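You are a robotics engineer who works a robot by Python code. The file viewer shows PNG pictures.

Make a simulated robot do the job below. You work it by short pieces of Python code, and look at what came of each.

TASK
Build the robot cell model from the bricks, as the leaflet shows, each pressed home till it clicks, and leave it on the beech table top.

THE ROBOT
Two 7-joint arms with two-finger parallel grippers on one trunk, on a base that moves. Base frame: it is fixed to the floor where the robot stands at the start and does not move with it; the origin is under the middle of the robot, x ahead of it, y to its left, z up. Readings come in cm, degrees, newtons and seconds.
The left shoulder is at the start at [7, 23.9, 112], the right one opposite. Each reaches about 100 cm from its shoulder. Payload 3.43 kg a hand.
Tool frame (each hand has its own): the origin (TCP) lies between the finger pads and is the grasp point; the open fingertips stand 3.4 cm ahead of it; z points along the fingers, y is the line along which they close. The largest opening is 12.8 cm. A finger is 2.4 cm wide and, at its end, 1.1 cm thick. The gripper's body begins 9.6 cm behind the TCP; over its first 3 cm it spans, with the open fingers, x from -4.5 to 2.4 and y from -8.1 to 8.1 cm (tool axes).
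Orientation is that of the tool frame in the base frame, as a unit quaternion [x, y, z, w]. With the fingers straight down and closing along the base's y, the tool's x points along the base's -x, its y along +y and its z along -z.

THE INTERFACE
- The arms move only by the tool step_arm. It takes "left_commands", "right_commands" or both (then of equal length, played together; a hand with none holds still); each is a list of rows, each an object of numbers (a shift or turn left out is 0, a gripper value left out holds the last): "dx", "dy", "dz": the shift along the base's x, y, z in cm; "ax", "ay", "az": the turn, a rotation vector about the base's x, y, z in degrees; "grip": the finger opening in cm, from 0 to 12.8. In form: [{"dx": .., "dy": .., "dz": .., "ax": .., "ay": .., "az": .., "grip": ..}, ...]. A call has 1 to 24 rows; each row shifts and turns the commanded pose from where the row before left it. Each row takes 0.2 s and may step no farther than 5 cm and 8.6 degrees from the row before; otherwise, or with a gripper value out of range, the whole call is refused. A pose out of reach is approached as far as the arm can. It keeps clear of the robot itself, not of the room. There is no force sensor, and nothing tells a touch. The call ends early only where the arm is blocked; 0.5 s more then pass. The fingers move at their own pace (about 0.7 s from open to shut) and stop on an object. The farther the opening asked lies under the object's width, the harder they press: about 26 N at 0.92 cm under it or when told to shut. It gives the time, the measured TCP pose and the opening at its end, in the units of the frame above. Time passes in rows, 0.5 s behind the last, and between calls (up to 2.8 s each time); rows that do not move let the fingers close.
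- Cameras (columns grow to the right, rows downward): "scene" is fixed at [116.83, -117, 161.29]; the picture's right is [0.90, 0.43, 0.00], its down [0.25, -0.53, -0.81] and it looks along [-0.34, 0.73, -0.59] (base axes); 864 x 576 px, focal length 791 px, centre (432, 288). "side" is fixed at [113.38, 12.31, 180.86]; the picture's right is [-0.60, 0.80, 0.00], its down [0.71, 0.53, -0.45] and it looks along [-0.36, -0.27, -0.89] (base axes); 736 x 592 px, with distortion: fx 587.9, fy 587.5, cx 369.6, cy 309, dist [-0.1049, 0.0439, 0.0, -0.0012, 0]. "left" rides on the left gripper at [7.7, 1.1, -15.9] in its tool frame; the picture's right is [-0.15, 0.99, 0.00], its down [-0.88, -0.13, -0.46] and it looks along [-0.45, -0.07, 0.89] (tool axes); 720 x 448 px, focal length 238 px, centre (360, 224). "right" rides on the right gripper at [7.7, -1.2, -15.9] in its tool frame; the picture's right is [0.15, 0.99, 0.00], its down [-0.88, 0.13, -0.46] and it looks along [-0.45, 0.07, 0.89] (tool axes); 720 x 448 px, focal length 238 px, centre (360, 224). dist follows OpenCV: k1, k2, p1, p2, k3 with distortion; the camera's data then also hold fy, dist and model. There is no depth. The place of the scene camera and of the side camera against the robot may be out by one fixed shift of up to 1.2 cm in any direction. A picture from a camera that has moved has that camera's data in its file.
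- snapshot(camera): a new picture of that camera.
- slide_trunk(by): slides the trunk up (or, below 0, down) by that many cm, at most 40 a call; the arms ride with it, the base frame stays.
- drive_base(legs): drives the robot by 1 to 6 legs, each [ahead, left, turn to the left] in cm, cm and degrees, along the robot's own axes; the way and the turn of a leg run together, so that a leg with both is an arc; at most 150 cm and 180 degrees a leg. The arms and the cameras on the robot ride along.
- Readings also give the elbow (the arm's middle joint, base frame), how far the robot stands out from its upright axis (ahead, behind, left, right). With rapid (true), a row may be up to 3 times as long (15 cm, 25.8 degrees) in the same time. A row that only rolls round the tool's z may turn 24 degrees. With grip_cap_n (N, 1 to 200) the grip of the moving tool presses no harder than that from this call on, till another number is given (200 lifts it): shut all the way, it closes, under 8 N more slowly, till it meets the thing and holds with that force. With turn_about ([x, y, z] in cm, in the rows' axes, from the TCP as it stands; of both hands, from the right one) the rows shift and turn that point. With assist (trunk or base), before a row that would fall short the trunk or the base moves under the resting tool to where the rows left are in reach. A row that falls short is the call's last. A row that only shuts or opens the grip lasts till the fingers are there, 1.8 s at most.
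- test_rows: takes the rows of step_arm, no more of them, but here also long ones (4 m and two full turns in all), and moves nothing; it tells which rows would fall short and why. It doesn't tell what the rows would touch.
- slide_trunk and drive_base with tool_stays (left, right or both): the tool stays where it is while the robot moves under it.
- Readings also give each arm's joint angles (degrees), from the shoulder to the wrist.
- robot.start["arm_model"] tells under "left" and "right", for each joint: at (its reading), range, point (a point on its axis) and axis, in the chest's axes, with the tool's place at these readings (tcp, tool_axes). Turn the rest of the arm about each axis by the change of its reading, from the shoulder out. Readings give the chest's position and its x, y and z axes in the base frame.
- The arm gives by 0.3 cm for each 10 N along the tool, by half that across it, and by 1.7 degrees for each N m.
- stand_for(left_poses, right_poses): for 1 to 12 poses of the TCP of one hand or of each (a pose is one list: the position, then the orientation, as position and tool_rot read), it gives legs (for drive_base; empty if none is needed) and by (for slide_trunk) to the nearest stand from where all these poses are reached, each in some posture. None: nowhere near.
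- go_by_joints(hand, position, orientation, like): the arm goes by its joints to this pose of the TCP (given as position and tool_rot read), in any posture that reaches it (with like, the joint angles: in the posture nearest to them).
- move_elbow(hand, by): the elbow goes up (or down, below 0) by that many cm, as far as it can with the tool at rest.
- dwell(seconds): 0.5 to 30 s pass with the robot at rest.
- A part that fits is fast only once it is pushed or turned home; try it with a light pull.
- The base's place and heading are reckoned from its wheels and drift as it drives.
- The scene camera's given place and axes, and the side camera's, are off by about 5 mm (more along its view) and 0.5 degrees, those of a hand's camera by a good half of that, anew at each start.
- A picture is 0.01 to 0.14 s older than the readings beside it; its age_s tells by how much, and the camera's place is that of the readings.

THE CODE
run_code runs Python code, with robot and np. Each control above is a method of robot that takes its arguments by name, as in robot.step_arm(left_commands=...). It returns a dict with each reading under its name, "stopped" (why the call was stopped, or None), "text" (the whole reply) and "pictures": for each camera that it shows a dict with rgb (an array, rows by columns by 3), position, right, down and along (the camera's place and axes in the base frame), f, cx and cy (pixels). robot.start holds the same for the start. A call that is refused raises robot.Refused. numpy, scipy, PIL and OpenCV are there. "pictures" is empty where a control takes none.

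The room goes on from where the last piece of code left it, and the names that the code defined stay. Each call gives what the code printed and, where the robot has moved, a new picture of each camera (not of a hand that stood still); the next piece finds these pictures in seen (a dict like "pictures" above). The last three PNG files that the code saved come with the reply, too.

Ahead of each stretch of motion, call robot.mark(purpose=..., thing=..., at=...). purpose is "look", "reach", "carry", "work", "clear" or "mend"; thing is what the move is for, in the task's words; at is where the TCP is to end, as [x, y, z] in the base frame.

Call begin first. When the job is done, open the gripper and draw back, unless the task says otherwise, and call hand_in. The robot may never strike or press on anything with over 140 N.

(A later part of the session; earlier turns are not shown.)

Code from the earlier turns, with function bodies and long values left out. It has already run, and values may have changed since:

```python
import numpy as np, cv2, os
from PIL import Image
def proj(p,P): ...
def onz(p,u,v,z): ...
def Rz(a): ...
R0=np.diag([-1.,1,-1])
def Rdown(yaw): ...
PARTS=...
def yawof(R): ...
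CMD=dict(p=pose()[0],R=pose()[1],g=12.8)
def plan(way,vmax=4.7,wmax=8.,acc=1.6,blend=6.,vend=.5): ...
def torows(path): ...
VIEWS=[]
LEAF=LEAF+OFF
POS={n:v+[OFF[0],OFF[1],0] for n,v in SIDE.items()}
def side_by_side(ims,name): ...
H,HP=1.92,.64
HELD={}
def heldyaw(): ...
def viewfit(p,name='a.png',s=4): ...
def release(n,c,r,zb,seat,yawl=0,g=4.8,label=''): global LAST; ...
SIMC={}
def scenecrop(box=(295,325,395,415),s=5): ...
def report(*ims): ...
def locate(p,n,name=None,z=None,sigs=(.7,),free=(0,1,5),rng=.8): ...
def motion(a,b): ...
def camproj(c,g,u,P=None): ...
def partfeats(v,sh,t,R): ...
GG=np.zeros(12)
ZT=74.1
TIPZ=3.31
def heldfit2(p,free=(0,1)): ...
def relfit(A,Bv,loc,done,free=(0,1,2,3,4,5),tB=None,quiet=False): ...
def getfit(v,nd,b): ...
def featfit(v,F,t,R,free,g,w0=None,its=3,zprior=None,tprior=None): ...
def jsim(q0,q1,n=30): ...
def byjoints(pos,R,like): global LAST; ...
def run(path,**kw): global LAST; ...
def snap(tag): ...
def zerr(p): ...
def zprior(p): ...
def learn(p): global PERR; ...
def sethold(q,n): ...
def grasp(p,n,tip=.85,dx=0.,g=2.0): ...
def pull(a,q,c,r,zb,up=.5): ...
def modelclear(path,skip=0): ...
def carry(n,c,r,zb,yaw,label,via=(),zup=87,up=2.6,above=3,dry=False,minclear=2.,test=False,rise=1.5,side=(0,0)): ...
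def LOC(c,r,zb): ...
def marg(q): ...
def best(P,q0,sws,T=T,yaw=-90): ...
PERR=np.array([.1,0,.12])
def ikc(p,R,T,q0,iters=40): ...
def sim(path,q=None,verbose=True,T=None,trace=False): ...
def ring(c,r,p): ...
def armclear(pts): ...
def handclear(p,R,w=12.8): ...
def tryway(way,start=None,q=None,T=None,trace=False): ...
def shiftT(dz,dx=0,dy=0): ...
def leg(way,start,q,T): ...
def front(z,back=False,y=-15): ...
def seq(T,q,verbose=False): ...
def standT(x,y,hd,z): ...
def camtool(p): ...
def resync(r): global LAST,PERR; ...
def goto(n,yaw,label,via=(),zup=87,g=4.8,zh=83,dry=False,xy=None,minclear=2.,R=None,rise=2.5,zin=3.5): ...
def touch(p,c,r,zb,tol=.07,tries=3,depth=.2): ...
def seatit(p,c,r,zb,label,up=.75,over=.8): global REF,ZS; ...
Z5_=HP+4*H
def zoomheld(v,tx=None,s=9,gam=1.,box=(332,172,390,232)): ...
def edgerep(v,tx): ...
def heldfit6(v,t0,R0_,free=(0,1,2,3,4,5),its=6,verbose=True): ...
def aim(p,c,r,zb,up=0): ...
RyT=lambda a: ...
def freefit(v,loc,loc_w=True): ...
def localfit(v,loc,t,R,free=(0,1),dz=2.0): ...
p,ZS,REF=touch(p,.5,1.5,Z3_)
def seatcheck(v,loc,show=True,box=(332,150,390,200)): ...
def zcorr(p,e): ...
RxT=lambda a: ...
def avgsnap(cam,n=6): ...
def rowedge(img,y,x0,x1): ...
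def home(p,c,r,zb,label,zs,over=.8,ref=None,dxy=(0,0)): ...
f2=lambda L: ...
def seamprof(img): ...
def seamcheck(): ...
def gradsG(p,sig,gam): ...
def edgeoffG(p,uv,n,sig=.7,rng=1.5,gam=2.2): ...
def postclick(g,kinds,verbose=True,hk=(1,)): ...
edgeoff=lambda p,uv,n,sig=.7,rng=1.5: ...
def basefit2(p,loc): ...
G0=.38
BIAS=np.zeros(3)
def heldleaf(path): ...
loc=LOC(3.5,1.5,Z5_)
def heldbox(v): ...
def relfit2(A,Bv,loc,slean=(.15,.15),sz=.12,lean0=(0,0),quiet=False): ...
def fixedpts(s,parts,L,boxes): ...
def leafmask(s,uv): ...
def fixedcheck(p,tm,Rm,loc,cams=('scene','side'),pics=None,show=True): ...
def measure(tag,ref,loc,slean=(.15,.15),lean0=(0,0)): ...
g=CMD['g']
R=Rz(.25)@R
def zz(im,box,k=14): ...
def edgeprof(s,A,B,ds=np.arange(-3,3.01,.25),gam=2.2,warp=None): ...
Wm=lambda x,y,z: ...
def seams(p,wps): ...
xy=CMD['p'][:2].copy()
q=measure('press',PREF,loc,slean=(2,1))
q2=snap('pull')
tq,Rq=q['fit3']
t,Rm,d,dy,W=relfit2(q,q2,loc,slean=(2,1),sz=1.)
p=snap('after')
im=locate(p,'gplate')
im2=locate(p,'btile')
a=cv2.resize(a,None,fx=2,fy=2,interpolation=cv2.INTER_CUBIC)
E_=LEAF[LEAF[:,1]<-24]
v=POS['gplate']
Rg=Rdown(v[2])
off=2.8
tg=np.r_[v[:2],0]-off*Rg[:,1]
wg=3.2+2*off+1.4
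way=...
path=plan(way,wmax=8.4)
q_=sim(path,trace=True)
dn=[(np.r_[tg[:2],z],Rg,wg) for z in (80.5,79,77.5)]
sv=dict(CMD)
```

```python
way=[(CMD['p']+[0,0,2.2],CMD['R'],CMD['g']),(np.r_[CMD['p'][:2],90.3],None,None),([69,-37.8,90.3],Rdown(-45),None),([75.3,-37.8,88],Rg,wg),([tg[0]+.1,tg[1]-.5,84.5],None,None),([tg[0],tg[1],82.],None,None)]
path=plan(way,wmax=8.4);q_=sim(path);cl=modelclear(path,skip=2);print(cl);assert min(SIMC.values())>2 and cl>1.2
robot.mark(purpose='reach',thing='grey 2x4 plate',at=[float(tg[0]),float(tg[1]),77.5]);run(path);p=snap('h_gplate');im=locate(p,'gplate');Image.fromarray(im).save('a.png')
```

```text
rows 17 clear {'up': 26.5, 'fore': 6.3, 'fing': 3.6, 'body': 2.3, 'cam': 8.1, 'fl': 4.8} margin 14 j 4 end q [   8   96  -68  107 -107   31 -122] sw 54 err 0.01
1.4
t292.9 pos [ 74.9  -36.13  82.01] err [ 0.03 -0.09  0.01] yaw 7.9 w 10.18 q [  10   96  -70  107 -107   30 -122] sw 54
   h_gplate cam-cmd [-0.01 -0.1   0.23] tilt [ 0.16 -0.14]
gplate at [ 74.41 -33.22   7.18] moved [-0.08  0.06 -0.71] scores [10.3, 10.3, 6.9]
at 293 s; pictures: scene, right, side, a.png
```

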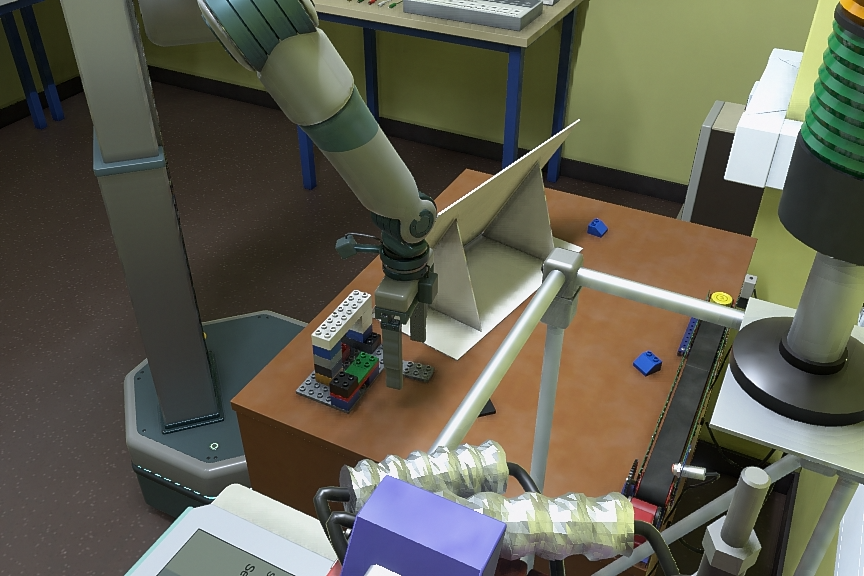

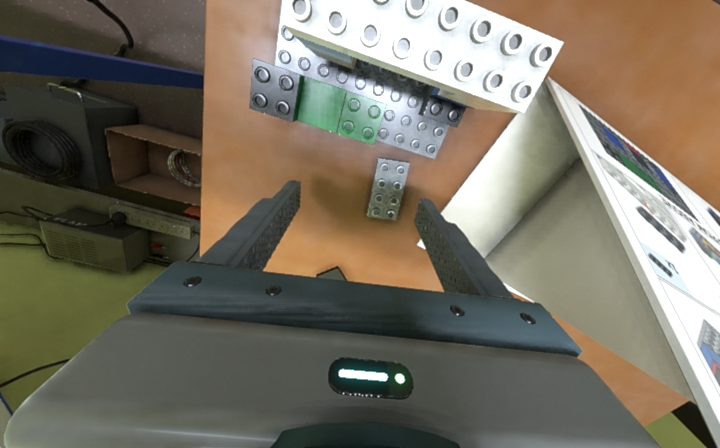

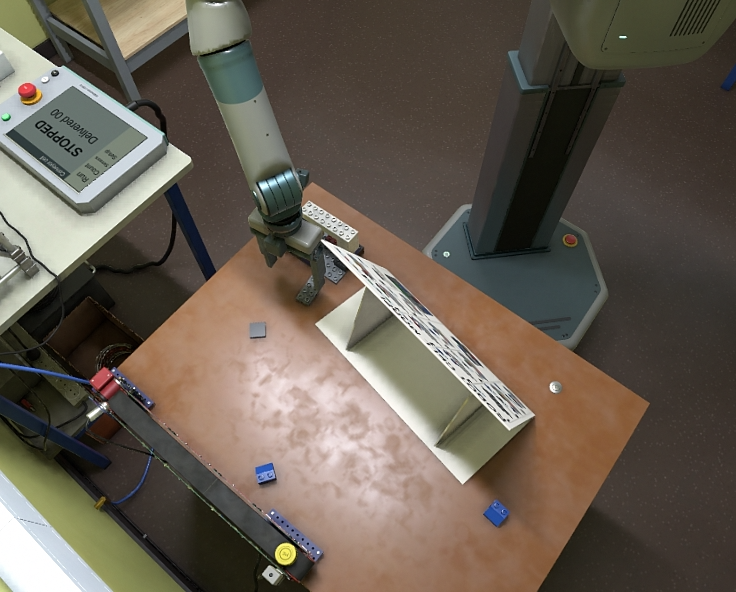

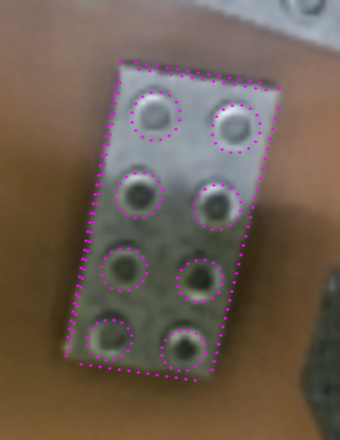

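```python
def grasp2(p,n,tip=.85,dx=0.,dy=0.,g=2.0):
    v=POS[n];y0=yawof(p['R']);da=(v[2]-y0+45)%90-45;Rc=Rdown(yawof(p['cmd'][1])+da)
    a=p['cmd'][0]+np.r_[v[:2],0]+Rc@[dx,dy,0]-p['t'];a[2]=ZT+tip+TIPZ-zerr(p);learn(p)
    path=plan([(np.r_[a[:2],a[2]+2.5],Rc,None),(a,None,None)],vmax=2.5);sim(path,verbose=False);assert min(SIMC.values())>1.2,SIMC
    run(path+[(a,Rc,CMD['g']),(a,Rc,g)])
    POS[n]=np.r_[v[:2]+(Rc@[0,dy,0])[:2],v[2]];q=snap('held_'+n);return q,sethold(q,n)
POS['gplate'][2]=7.6
q,im=grasp2(p,'gplate',tip=.13,dy=-2.8);heldfit6(q,HELD['t'],HELD['R'],free=(0,1,2,5));heldfit6(q,HELD['t'],HELD['R']);Image.fromarray(im).save('a.png')
```

```text
t294.9 pos [ 74.8  -36.3   77.45] err [ 0.01 -0.41  0.09] yaw 7.7 w 3.09 q [   9   91  -71  102 -109   30 -121] sw 54
   held_gplate cam-cmd [ 0.1  -0.28  0.2 ] tilt [ 0.34 -0.13]
gplate at [ 74.92 -36.16   8.08] moved [ 0.14 -0.17  0.48] scores [9.0, 6.5, 6.5]
held [-0.1  -0.    3.45] yaw in hand 0.17 seen 0.42
held_gplate [-0.16  0.01  3.65] rot(tool) [ 0.   0.  -0.4] 0.339
held_gplate [-0.15  0.02  3.63] rot(tool) [-0.88  0.24 -0.48] 0.333
at 295 s; pictures: scene, right, side, a.png
```

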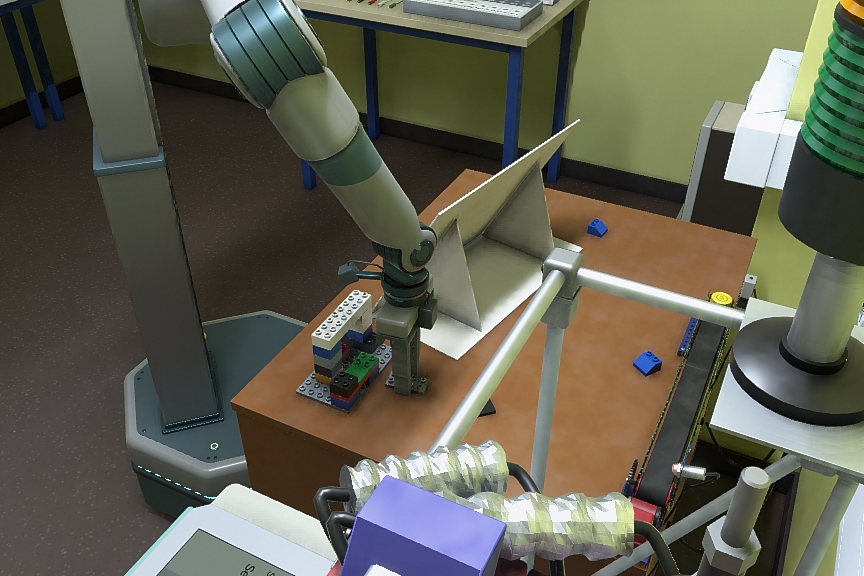

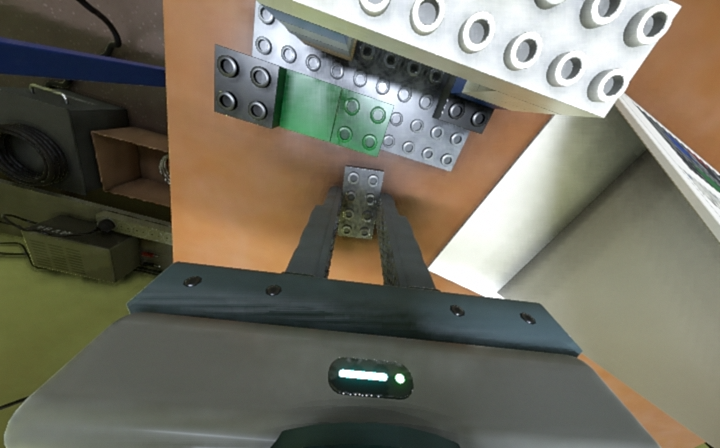

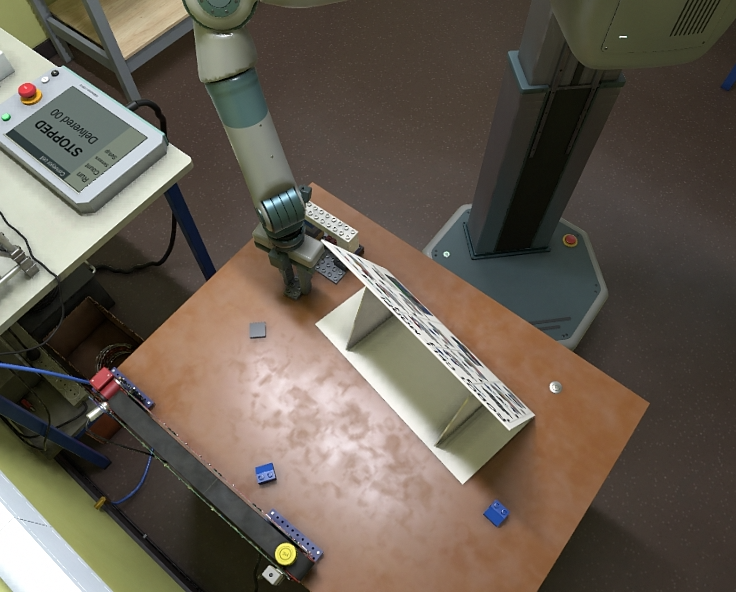

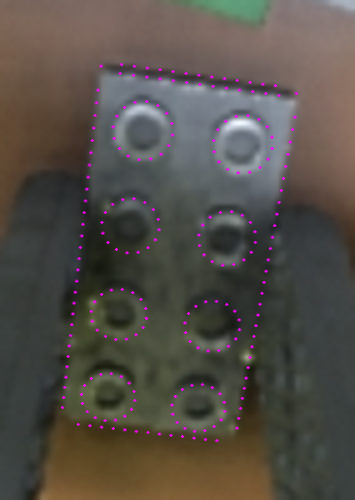

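```python
th,Rh,s=heldfit6(q,HELD['t'],HELD['R'],free=(0,1,2,5));HELD['t']=np.r_[th[0],0,th[2]];HELD['R']=R0@Rz(.3)
Z6_=HP+5*H;loc=LOC(3.5,1.5,Z6_);POS['base']=np.r_[q2['fit3'][0][:2],89.3];print(POS['base'])
viaG=[[74.8,-37.3,90,-5],[68,-37.3,91.7,-70]]
path=carry('gplate',3.5,1.5,Z6_,-90,'grey 2x4 plate',via=viaG,zup=84,above=1.6,up=2.2,dry=True,test=True);print(heldleaf(path))
if min(SIMC.values())>2:
    p=carry('gplate',3.5,1.5,Z6_,-90,'grey 2x4 plate',via=viaG,zup=84,above=1.6,up=2.2);heldfit6(p,HELD['t'],HELD['R'],free=(0,1,2,5));viewfit(p,s=5)
```

```text
held_gplate [-0.16  0.01  3.65] rot(tool) [ 0.   0.  -0.4] 0.339
[ 65.31 -37.84  89.3 ]
rows 17 clear {'up': 24.1, 'fore': 4.9, 'fing': 6.5, 'body': 2.1, 'cam': 8.0, 'fl': 4.6} margin 12 j 4 end q [  28  108  -92  131 -128   35   -2] sw 58 err 0.01
clear of model 1.8
every row is in reach
7.921038291767226
rows 17 clear {'up': 24.1, 'fore': 4.9, 'fing': 6.5, 'body': 2.1, 'cam': 8.0, 'fl': 4.6} margin 12 j 4 end q [  28  108  -92  131 -128   35   -2] sw 58 err 0.01
clear of model 1.8
t298.8 pos [ 63.47 -35.96  90.04] err [-0.16 -0.05 -0.01] yaw -90.8 w 3.08 q [  30  108  -94  132 -130   35   -1] sw 59
   hov_gplate cam-cmd [-0.11 -0.1   0.18] tilt [-0.01  0.05]
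   in hand [-0.17  0.01  3.65] moved [-0.    0.01  0.  ] 0.28
   model [ 65.16 -37.9   74.12] 89.39 lean [ 0.74 -0.5 ] rms 0.39 | part against seat [-0.19  0.18  2.19] yaw off -0.09
hov_gplate [-0.17  0.01  3.66] rot(tool) [-0.    0.   -0.03] 0.276
at 299 s; pictures: scene, right, side, a.png
```

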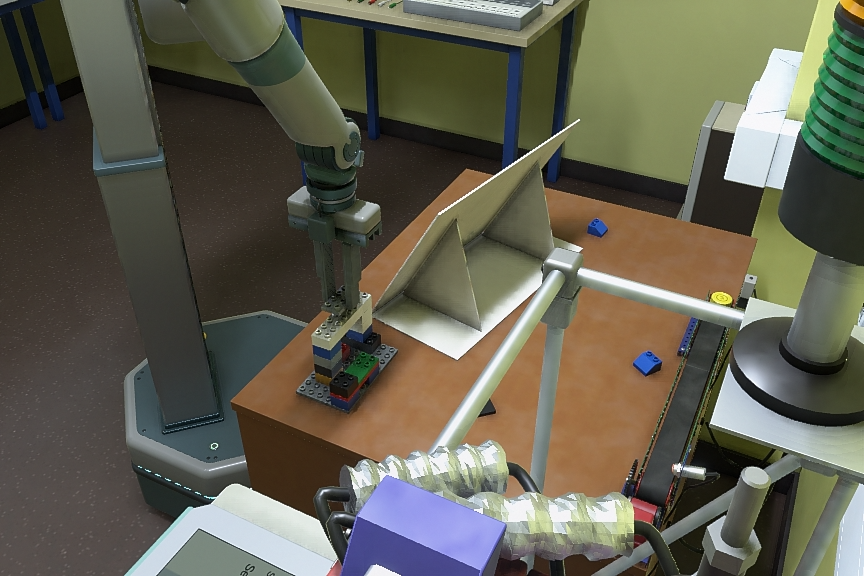

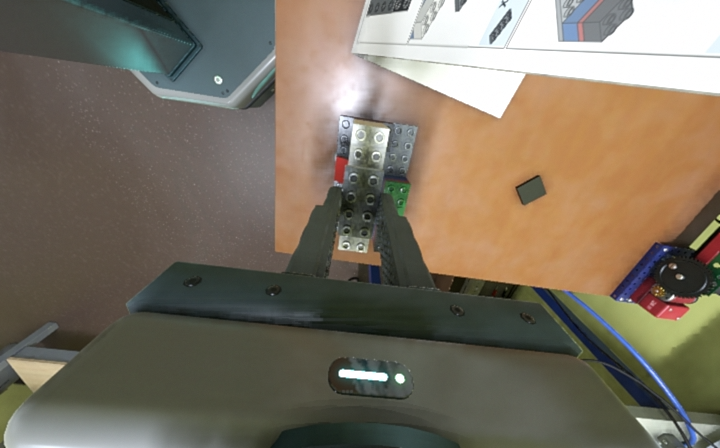

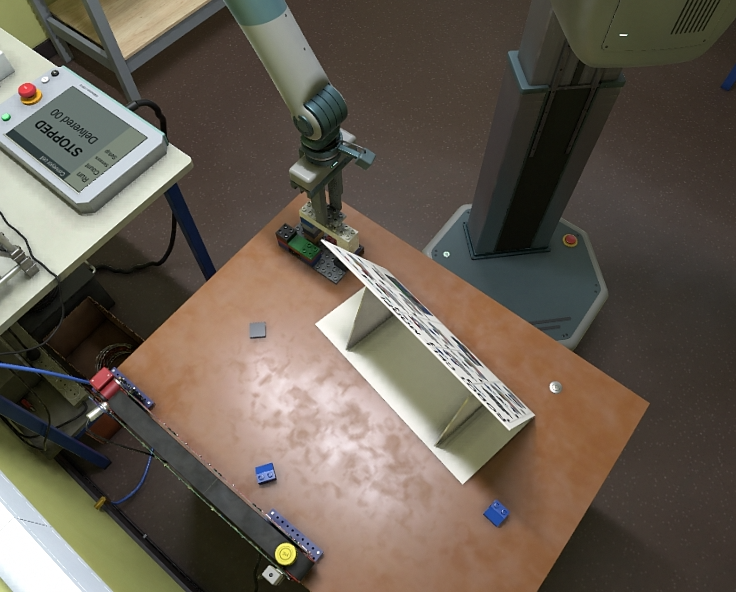

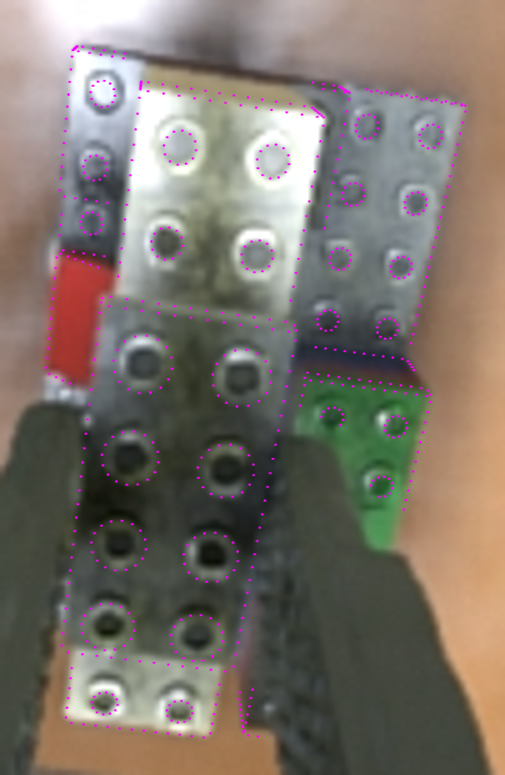

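```python
def meas(tag,c,r,zb,ref,contact=False):
    p=snap(tag);loc=LOC(c,r,zb);t,R=basefit2(p,loc);d1=p['t']+p['R']@HELD['t']-(t+R@loc);M=R.T@p['R']@HELD['R'];y1=(np.degrees(np.arctan2(M[1,0]-M[0,1],M[0,0]+M[1,1]))+45)%90-45
    _,_,d2,y2,_=relfit2(ref,p,loc,slean=(1.5,1.5) if tag!='low' else (.3,.3),sz=.3,quiet=True);d=.5*(d1+d2)
    if contact:
        ry=p['t']+p['R']@HELD['t']-p['position'];ry/=ry[2];dc=d-ry*(d[2]-G0)*.6
    else: dc=d
    p['dm']=dc-BIAS;p['gap']=d[2];p['dyaw']=.5*(y1+y2);print('     fit',d1,'tracked',d2,'->',p['dm'][:2],'gap',round(d[2],2),'yaw',round(p['dyaw'],2),'lean',np.degrees(R[:2,2]),'z',round(t[2],2));viewfit(p);return p
def settle(p,c,r,zb,label,tol=.05):
    global ZS,REF
    REF=p;a,R=aim(p,c,r,zb,.65);z0=CMD['p'][2];g=CMD['g']
    run([(np.r_[a[:2],z0+(a[2]-z0)*f],R,g) for f in(.4,.75,.95,1)]);p=meas('low',c,r,zb,REF)
    if np.hypot(*p['dm'][:2])>.1 or abs(p['dyaw'])>.5:
        R=Rz(-.7*p['dyaw'])@R;a=CMD['p']-np.r_[.8*p['dm'][:2],max(.02,p['gap']-.6)];run([(a,R,g)]*2);p=meas('low',c,r,zb,REF)
    ZS=CMD['p'][2]-p['gap'];xy=CMD['p'][:2]-.7*p['dm'][:2];z0=CMD['p'][2]
    path=[(np.r_[xy,z],R,g) for z in (z0-.03,.5*(z0+ZS+.2),ZS+.2)]
    for i in range(3):
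        run(path);p=meas('touch',c,r,zb,REF,contact=True)
        if np.hypot(*p['dm'][:2])<tol or i==2: break
        xy0=CMD['p'][:2];xy=xy0-.7*p['dm'][:2];R=Rz(-.6*p['dyaw'])@R
        path=[(np.r_[xy0,ZS+.55],CMD['R'],g),(np.r_[xy,ZS+.68],R,g),(np.r_[xy,ZS+.52],R,g),(np.r_[xy,ZS+.36],R,g),(np.r_[xy,ZS+.2],R,g)]
    return p
def presshome(c,r,zb,label,over=.85):
    xy=CMD['p'][:2].copy();R=CMD['R'];g=CMD['g'];robot.mark(purpose='work',thing=label,at=[float(x) for x in np.r_[xy,ZS]+PERR])
    run([(np.r_[xy,ZS+z],R,g) for z in (-.15,-.5,-over,-over)]);q=meas('press',c,r,zb,REF);th=heldfit2(q);q['slip']=float(np.abs(th-HELD['t'])[:2].max());return q
def pullcheck(q,c,r,zb):
    xy=CMD['p'][:2].copy();R=CMD['R'];g=CMD['g'];z=.6*(q['tp'][2]+.12)+.4*q['t'][2]-PERR[2]+.03
    run([(np.r_[xy,z-.1],R,g),(np.r_[xy,z+.5],R,g)]);q2=snap('pull');t,Rm,d,dy,W=relfit2(q,q2,LOC(c,r,zb),slean=(2,2),sz=1.,quiet=True);q2['fit3']=(t,Rm);q2['basepts']=W;viewfit(q2)
    rise=.5*(q2['tp'][2]-q['tp'][2]+q2['t'][2]-q['t'][2]);ok=abs(d[2]-q['gap'])<.12 and abs(d[2])<.2 and rise>.3
    print('     hand rose',round(rise,2),'model rose',round(t[2]-q['fit3'][0][2],2),'gap',round(d[2],2),'HOLDS' if ok else 'NOT SURE');return np.r_[xy,z-.06],ok
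HELD['L']=RxT(.5)
p=settle(p,3.5,1.5,Z6_,'grey 2x4 plate');fixedcheck(p,*p['fit3'],loc)
```

```text
t299.9 pos [ 63.74 -36.17  88.66] err [-0.11 -0.07  0.15] yaw -90.8 w 3.08 q [  30  106  -95  130 -131   34    0] sw 59
   low cam-cmd [ 0.03 -0.13  0.34] tilt [-0.13  0.06]
     fit [0.06 0.   0.82] tracked [0.06 0.   0.83] -> [0.06 0.  ] gap 0.82 yaw -0.09 lean [ 0.62 -0.62] z 74.11
t300.9 pos [ 63.62 -36.18  88.2 ] err [-0.19 -0.08  0.31] yaw -90.8 w 3.08 q [  30  106  -95  129 -132   34    1] sw 60
   touch cam-cmd [-0.11 -0.18  0.41] tilt [-0.04  0.04]
     fit [-0.01 -0.02  0.3 ] tracked [-0.02 -0.02  0.31] -> [-0.02 -0.  ] gap 0.3 yaw -0.09 lean [ 0.67 -0.59] z 74.07
   fixed cameras: change [ 0.01  0.07 -0.08  0.1 ] -> part against seat [0.   0.05 0.22] warps [array([ 2.02, -0.  , -0.28,  0.88]), array([-0.58,  1.88, -0.44,  0.25])]
at 301 s; pictures: scene, right, side, a.png, z1.png
```

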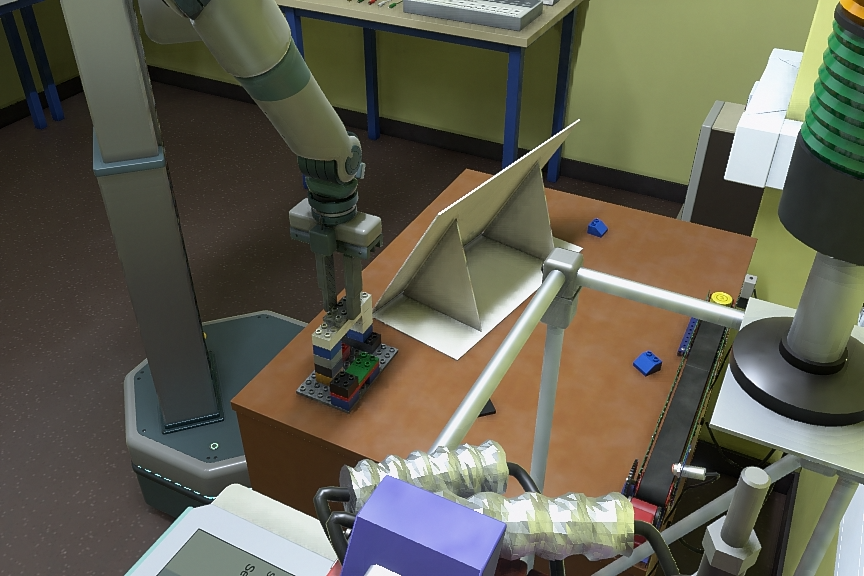

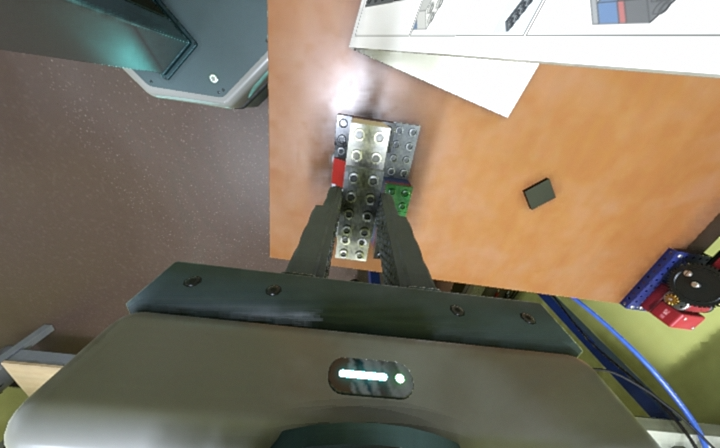

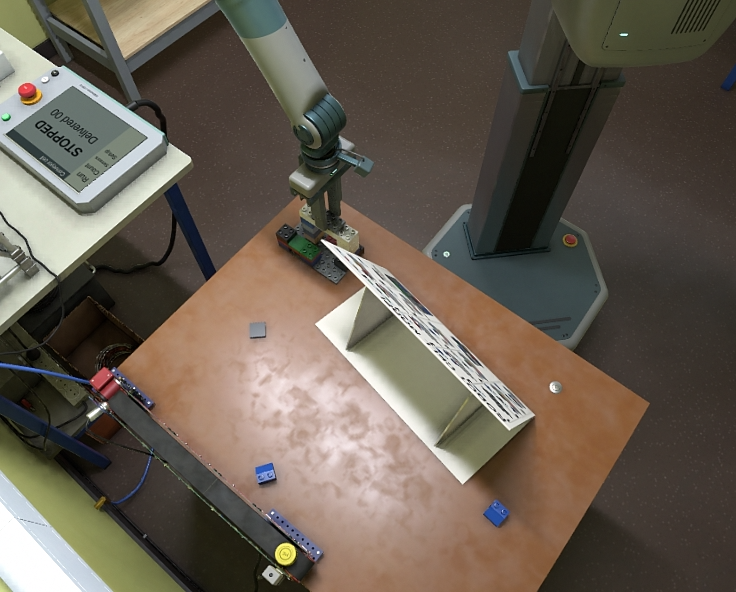

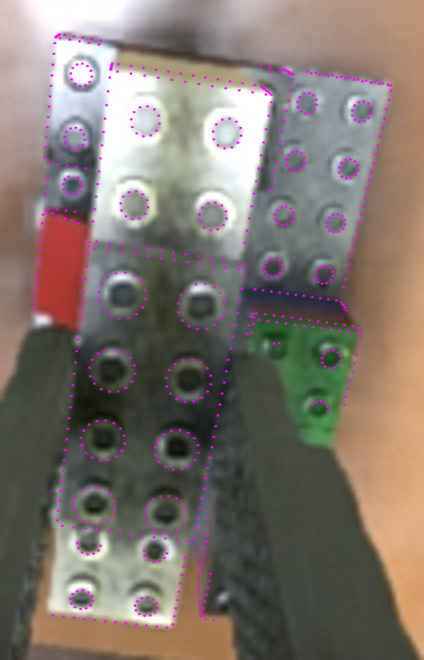

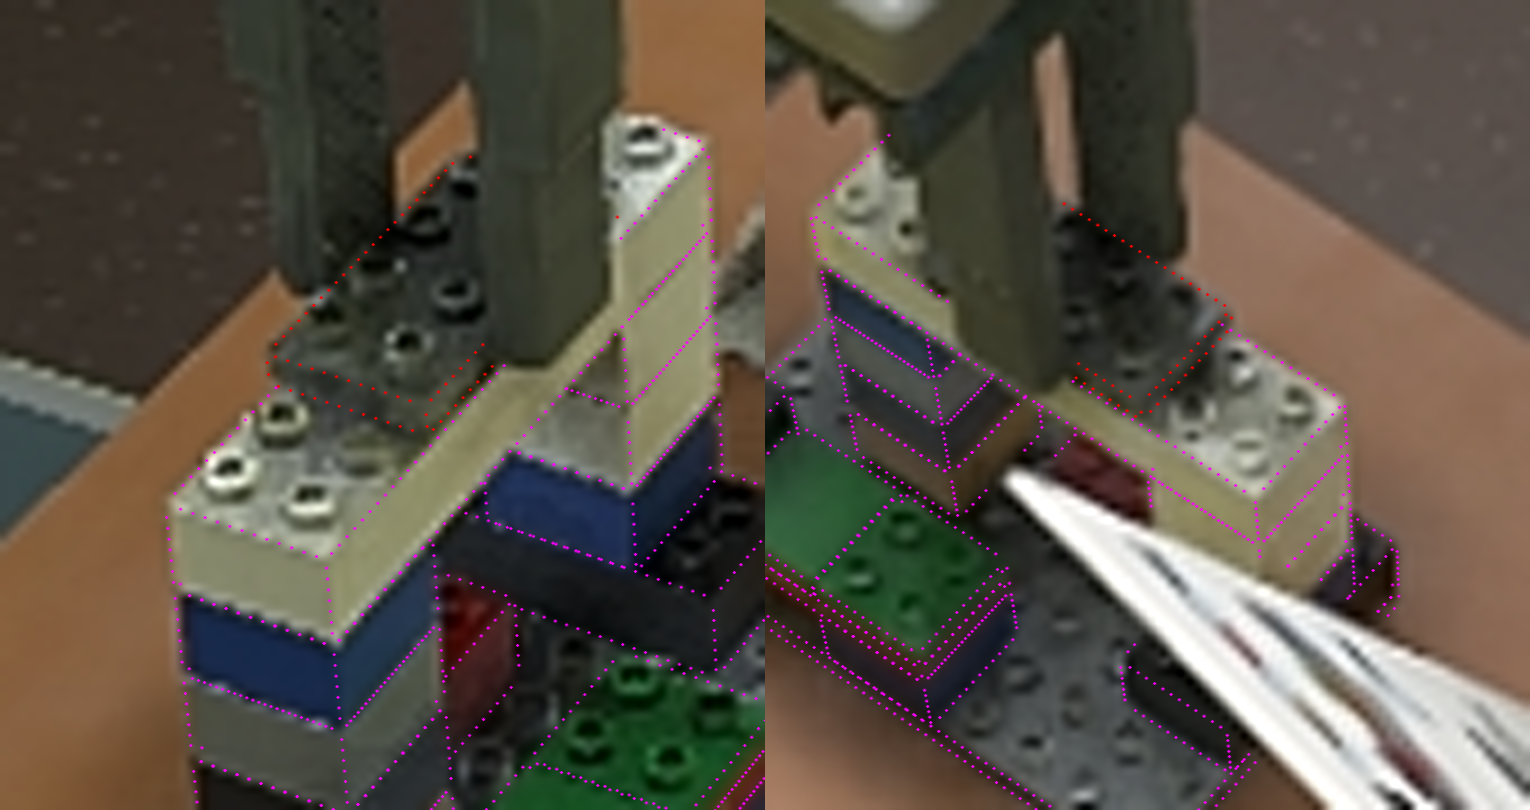

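```python
q=presshome(3.5,1.5,Z6_,'grey 2x4 plate',over=.75);ok=False
if q['gap']<.12 and q['slip']<.08: seat,ok=pullcheck(q,3.5,1.5,Z6_)
print(ok);report(scenecrop((285,285,405,415),4))
```

```text
t302.4 pos [ 63.77 -36.2   87.75] err [-0.04 -0.1   0.81] yaw -91.0 w 3.08 q [  30  105  -95  128 -132   33    0] sw 60
   press cam-cmd [ 0.12 -0.1   0.93] tilt [ 0.08 -0.05]
     fit [-0.01 -0.02 -0.05] tracked [-0.01 -0.02 -0.04] -> [-0.01 -0.02] gap -0.05 yaw -0.15 lean [ 0.69 -0.56] z 74.0
   in hand [-0.18  0.02  3.65] moved [-0.01  0.02 -0.  ] 0.31
t303.3 pos [ 63.74 -36.28  88.27] err [-0.07 -0.18  0.01] yaw -90.9 w 3.08 q [  29  106  -95  129 -131   34    0] sw 60
   pull cam-cmd [ 0.09 -0.21  0.11] tilt [ 0.29 -0.2 ]
     hand rose 0.51 model rose 0.49 gap -0.05 HOLDS
True
at 303 s; pictures: scene, side, a.png
```

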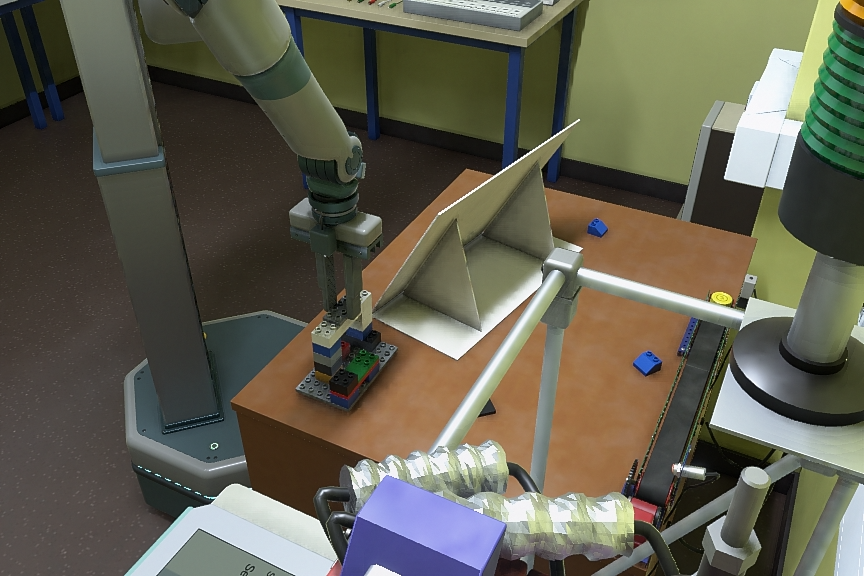

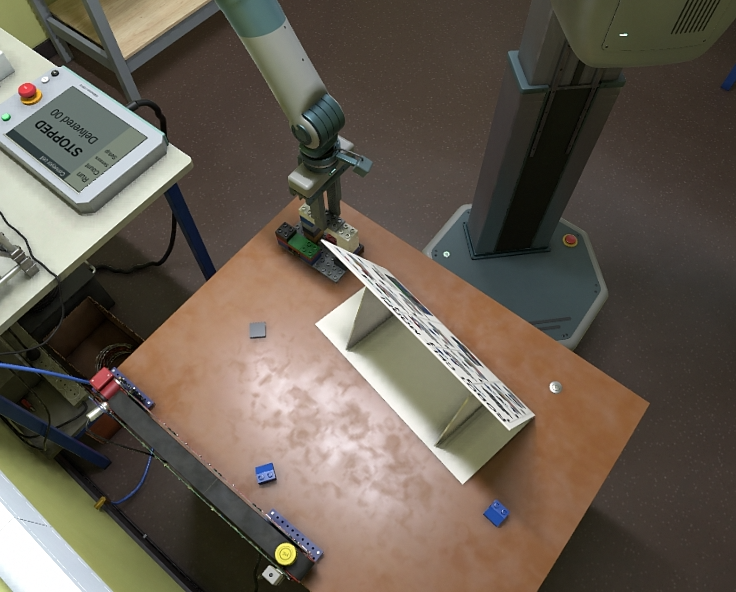

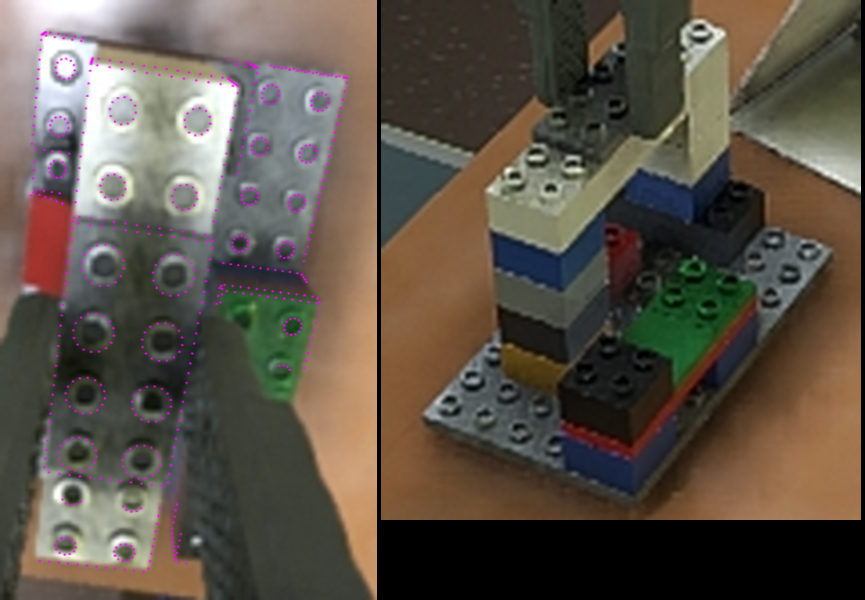

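```python
release('gplate',3.5,1.5,Z6_,seat,yawl=0,label='grey 2x4 plate')
path=goto('btile',-48,'black 2x2 tile',via=[[75,-39,90.3,-72]],zup=90.3,zh=82,zin=3.5,rise=1.5,dry=True)
q_=sim(path,verbose=False);sim([(np.r_[POS['btile'][:2],z],Rdown(-48),4.8) for z in (80.5,79,77.5)],q=q_)
p=goto('btile',-48,'black 2x2 tile',via=[[75,-39,90.3,-72]],zup=90.3,zh=82,zin=3.5,rise=1.5);im=locate(p,'btile');Image.fromarray(im).save('a.png')
```

```text
released gplate 4.8 None
rows 10 clear {'up': 22.7, 'fore': 11.7, 'fing': 8.9, 'body': 6.8, 'cam': 3.4, 'fl': 8.1} margin 15 j 4 end q [ 26  86 -71  82 -87  46 -94] sw 37 err 0.01
clear of model 3.2
rows 3 clear {'up': 19.3, 'fore': 10.6, 'fing': 16.5, 'body': 13.0, 'cam': 4.7, 'fl': 10.8} margin 62 j 2 end q [ 25  82 -72  76 -87  43 -96] sw 38 err 0.0
rows 10 clear {'up': 22.7, 'fore': 11.7, 'fing': 8.9, 'body': 6.8, 'cam': 3.4, 'fl': 8.1} margin 15 j 4 end q [ 26  86 -71  82 -87  46 -94] sw 37 err 0.01
clear of model 3.2
t306.7 pos [ 87.6  -36.04  81.94] err [-0.15 -0.13 -0.06] yaw -47.8 w 4.8 q [ 24  88 -70  84 -87  44 -94] sw 38
   h_btile cam-cmd [-0.04 -0.03  0.02] tilt [-0.3  -0.36]
btile at [ 87.76 -35.91  42.49] moved [ 0.   -0.    0.48] scores [7.6, 7.6, 7.2]
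at 307 s; pictures: scene, right, side, a.png
```

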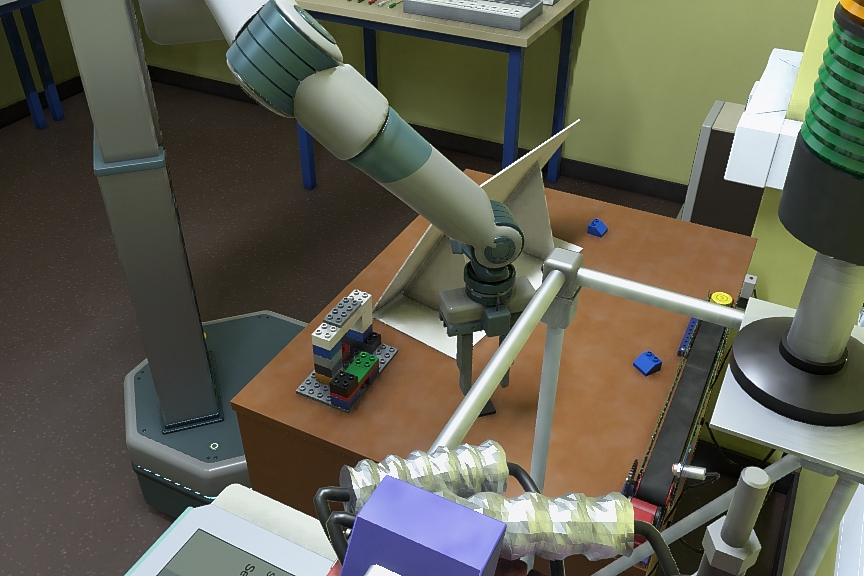

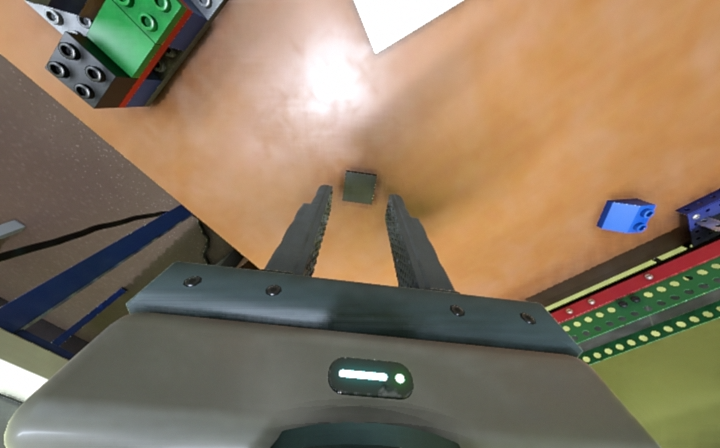

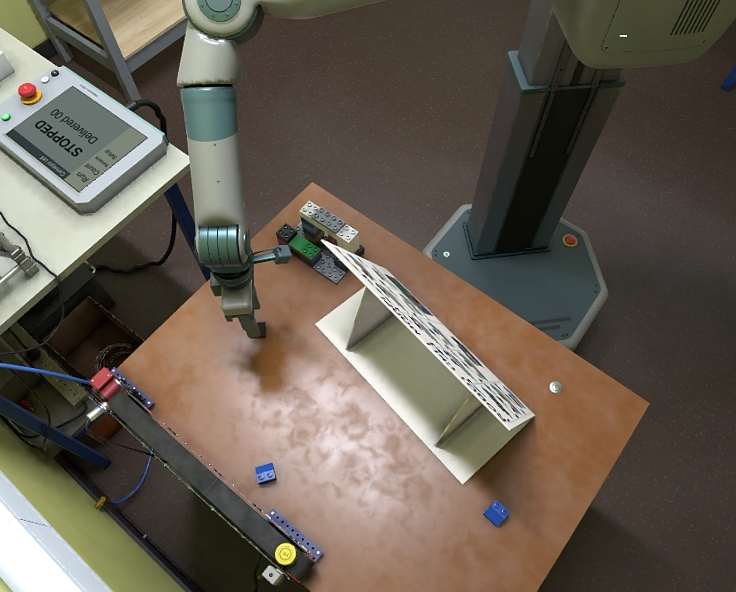

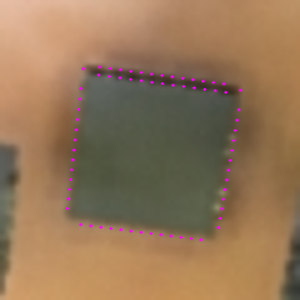

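```python
q,im=grasp(p,'btile',tip=.13);zcorr(q,.19);th=heldfit2(q,(0,1,5));HELD['t'][0]=th[0];qt=q;a0=zoomheld(q,gam=.6)
Z7_=2*HP+5*H;loc=LOC(3.5,1.5,Z7_)
viaT=[[84,-38.5,89,-65],[72,-38.5,92.3,-88]]
path=carry('btile',3.5,1.5,Z7_,-90,'black 2x2 tile',via=viaT,zup=83,above=1.6,up=2.2,dry=True,test=True)
assert min(SIMC.values())>2.5
tx=HELD['t'].copy();p=carry('btile',3.5,1.5,Z7_,-90,'black 2x2 tile',via=viaT,zup=83,above=1.6,up=2.2);print(tx,HELD['t']);viewfit(p,s=5);Image.fromarray(np.hstack([a0,zoomheld(p,gam=.6)])).save('z1.png')
```

```text
t308.3 pos [ 87.69 -35.88  77.43] err [-0.1   0.   -0.05] yaw -47.4 w 3.09 q [ 23  83 -70  78 -87  42 -96] sw 39
   held_btile cam-cmd [-0.16 -0.13  0.08] tilt [-0.03 -0.31]
btile at [ 87.69 -36.03  41.82] moved [-0.07 -0.12 -0.67] scores [10.0, 10.0, 10.0]
held [-0.07  0.01  3.47] yaw in hand 89.85 seen -0.38
code66:22: RuntimeWarning: invalid value encountered in scalar divide
  return t+u[:3],Rot.from_rotvec(np.radians(u[3:])).as_matrix()@R,np.sqrt((w_*np.minimum(r0**2,.64)).sum()/w_.sum())
   in hand [  0.05 -46.17   3.47] moved [  0.2  -46.18  -0.18] nan turn -0.12
rows 11 clear {'up': 20.5, 'fore': 10.9, 'fing': 9.6, 'body': 7.8, 'cam': 4.2, 'fl': 9.2} margin 12 j 4 end q [  25  109  -89  131 -128   34   -2] sw 60 err 0.01
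clear of model 1.8
every row is in reach
rows 11 clear {'up': 20.5, 'fore': 10.9, 'fing': 9.6, 'body': 7.8, 'cam': 4.2, 'fl': 9.2} margin 12 j 4 end q [  25  109  -89  131 -128   34   -2] sw 60 err 0.01
clear of model 1.8
t311.0 pos [ 63.72 -36.26  90.73] err [-0.07 -0.08  0.  ] yaw -90.2 w 3.09 q [  27  110  -91  132 -130   34   -1] sw 60
   hov_btile cam-cmd [ 0.01 -0.1   0.18] tilt [-0.41  0.07]
   in hand [0.02 0.04 3.66] moved [-0.03  0.04  0.  ] 0.32
   model [ 65.29 -37.8   74.17] 89.41 lean [ 0.91 -0.58] rms 0.39 | part against seat [-0.04  0.04  2.16] yaw off 0.14
[0.05 0.01 3.66] [0.03 0.01 3.66]
at 311 s; pictures: scene, right, side, a.png, z1.png
```

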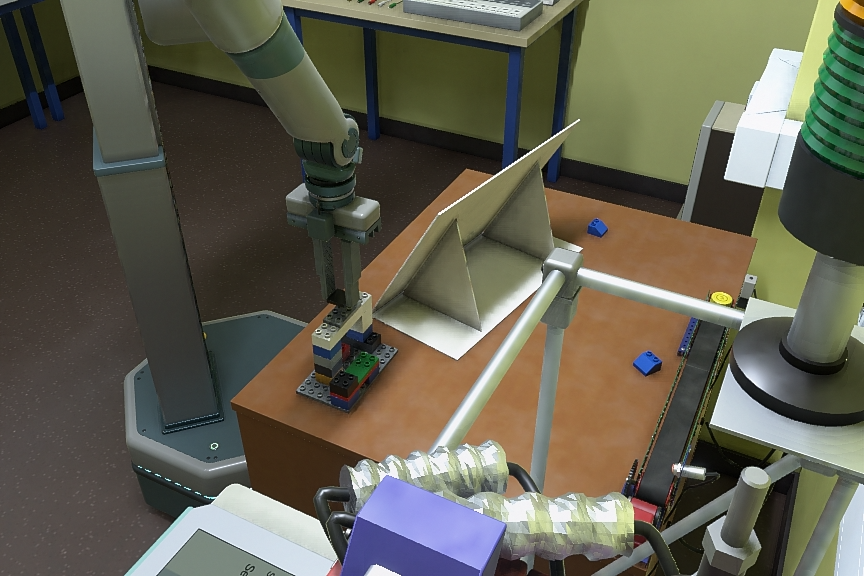

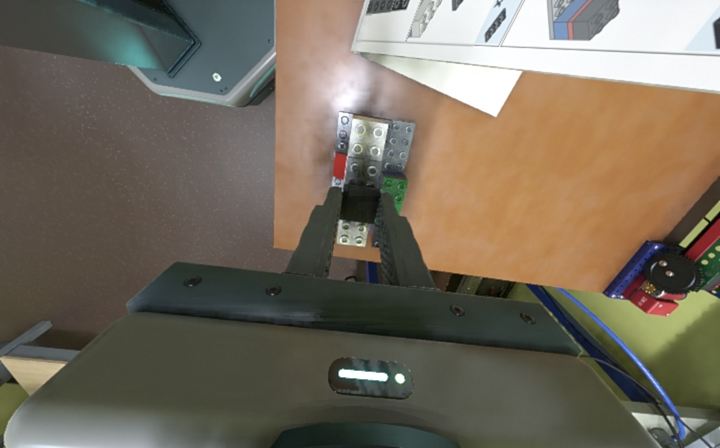

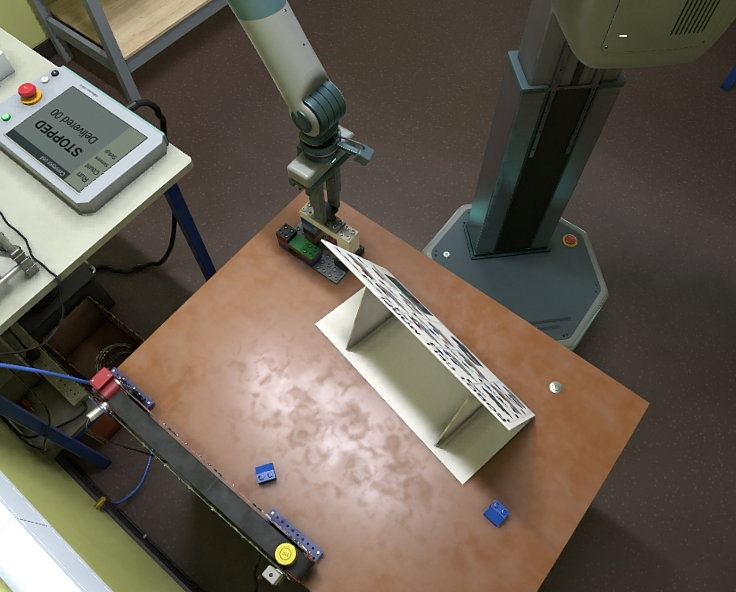

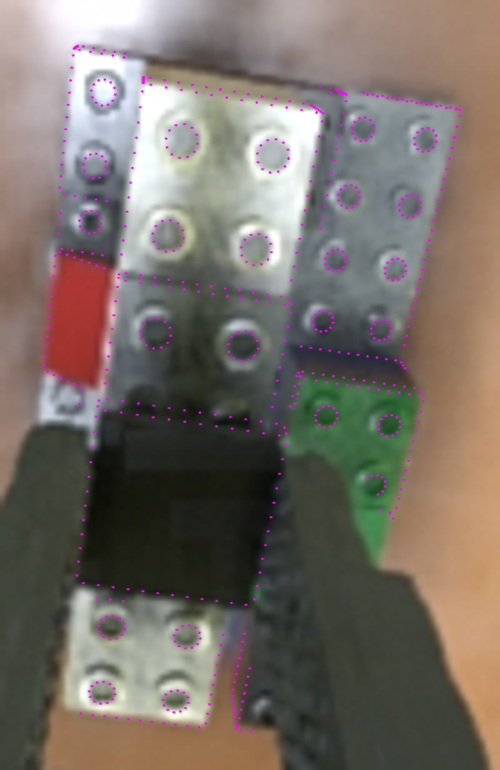

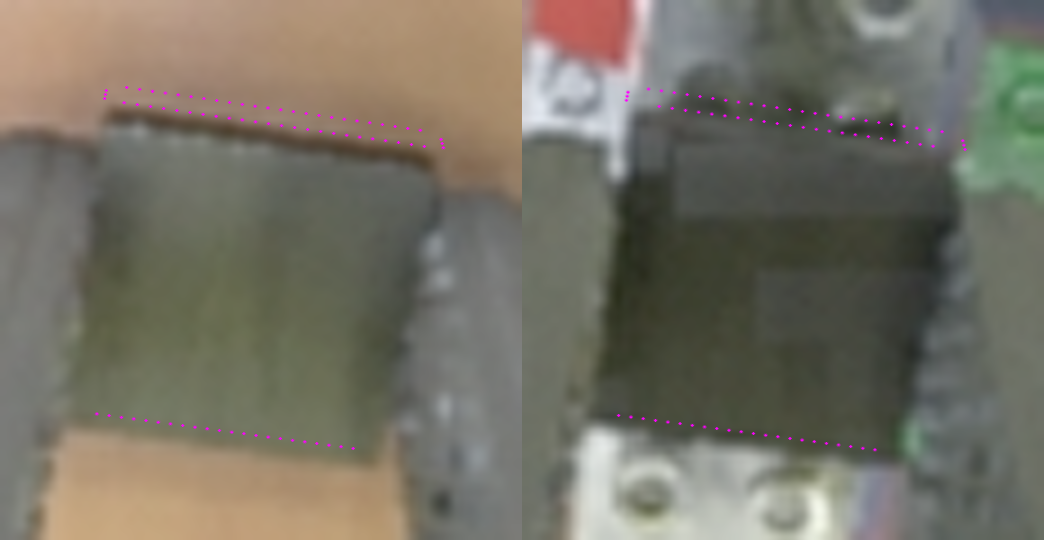

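```python
def edgerep(v,t0,g=None):
    g=GG if g is None else g;t=v['t']+v['R']@t0;R=v['R']@HELD['R'];F=partfeats(v,PARTS[HELD['n']][0],t,R);c=dict(v=v,t=t,R=R,F=F)
    uv=camproj(c,g,np.zeros(6));tt=camproj(c,g,np.zeros(6),F[0]+.02*F[1])-uv;tt/=np.linalg.norm(tt,axis=1)[:,None];n=np.stack([tt[:,1],-tt[:,0]],1)
    d,gm,ok=edgeoff(v,uv,n,rng=1.3);Pt=F[0]@HELD['R'].T;o=[]
    for nm,m in (('front bottom',(Pt[:,0]>1.5)&(np.abs(Pt[:,2])<.01)),('front top',(F[3]==0)&(Pt[:,0]>1.5)),('rear top',(F[3]==0)&(Pt[:,0]<-1.5))):
        m=m&ok&(np.abs(n[:,1])>.9)
        if m.sum()>3: o.append(f"{nm} {m.sum()} {np.median((d*n[:,1])[m]):.2f}px g{gm[m].mean():.0f} slope {np.degrees(np.polyfit(uv[m,0],(d*n[:,1])[m],1)[0]):.1f}")
    print(v['tag'],' | '.join(o))
t0=np.array([-.15,0,3.66])
for v in (qt,p): edgerep(v,t0)
# the same measure on the plate, whose place was confirmed by the click
sv=dict(HELD);HELD.update(n='gplate',t=np.array([-.165,0,3.65]),R=R0@Rz(.3));vq=[v for v in VIEWS if v['tag']=='held_gplate'][0]
t=vq['t']+vq['R']@HELD['t'];R=vq['R']@HELD['R'];F=partfeats(vq,PARTS['gplate'][0],t,R);c=dict(v=vq,t=t,R=R,F=F)
uv=camproj(c,GG,np.zeros(6));tt=camproj(c,GG,np.zeros(6),F[0]+.02*F[1])-uv;tt/=np.linalg.norm(tt,axis=1)[:,None];n=np.stack([tt[:,1],-tt[:,0]],1);d,gm,ok=edgeoff(vq,uv,n,rng=1.3);Pt=F[0]@HELD['R'].T
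for nm,m in (('front bottom',(Pt[:,0]>3.1)&(np.abs(Pt[:,2])<.01)),('rear top',(F[3]==0)&(Pt[:,0]<-3.1))): m=m&ok&(np.abs(n[:,1])>.9);print('plate',nm,m.sum(),np.median((d*n[:,1])[m]))
HELD.clear();HELD.update(sv);HELD['t']=t0.copy();Image.fromarray(np.hstack([zoomheld(qt,gam=.6),zoomheld(p,gam=.6)])).save('z1.png');print(heldyaw())
```

```text
held_btile front bottom 24 -0.23px g38 slope 0.0 | front top 8 0.21px g32 slope 1.4 | rear top 23 0.18px g25 slope 0.3
hov_btile front bottom 18 -0.10px g17 slope -0.4 | rear top 18 0.22px g46 slope -0.4
plate front bottom 17 1.0697504887784313
plate rear top 24 -0.3039053843135562
89.84653837841395
at 311 s; pictures: z1.png
```

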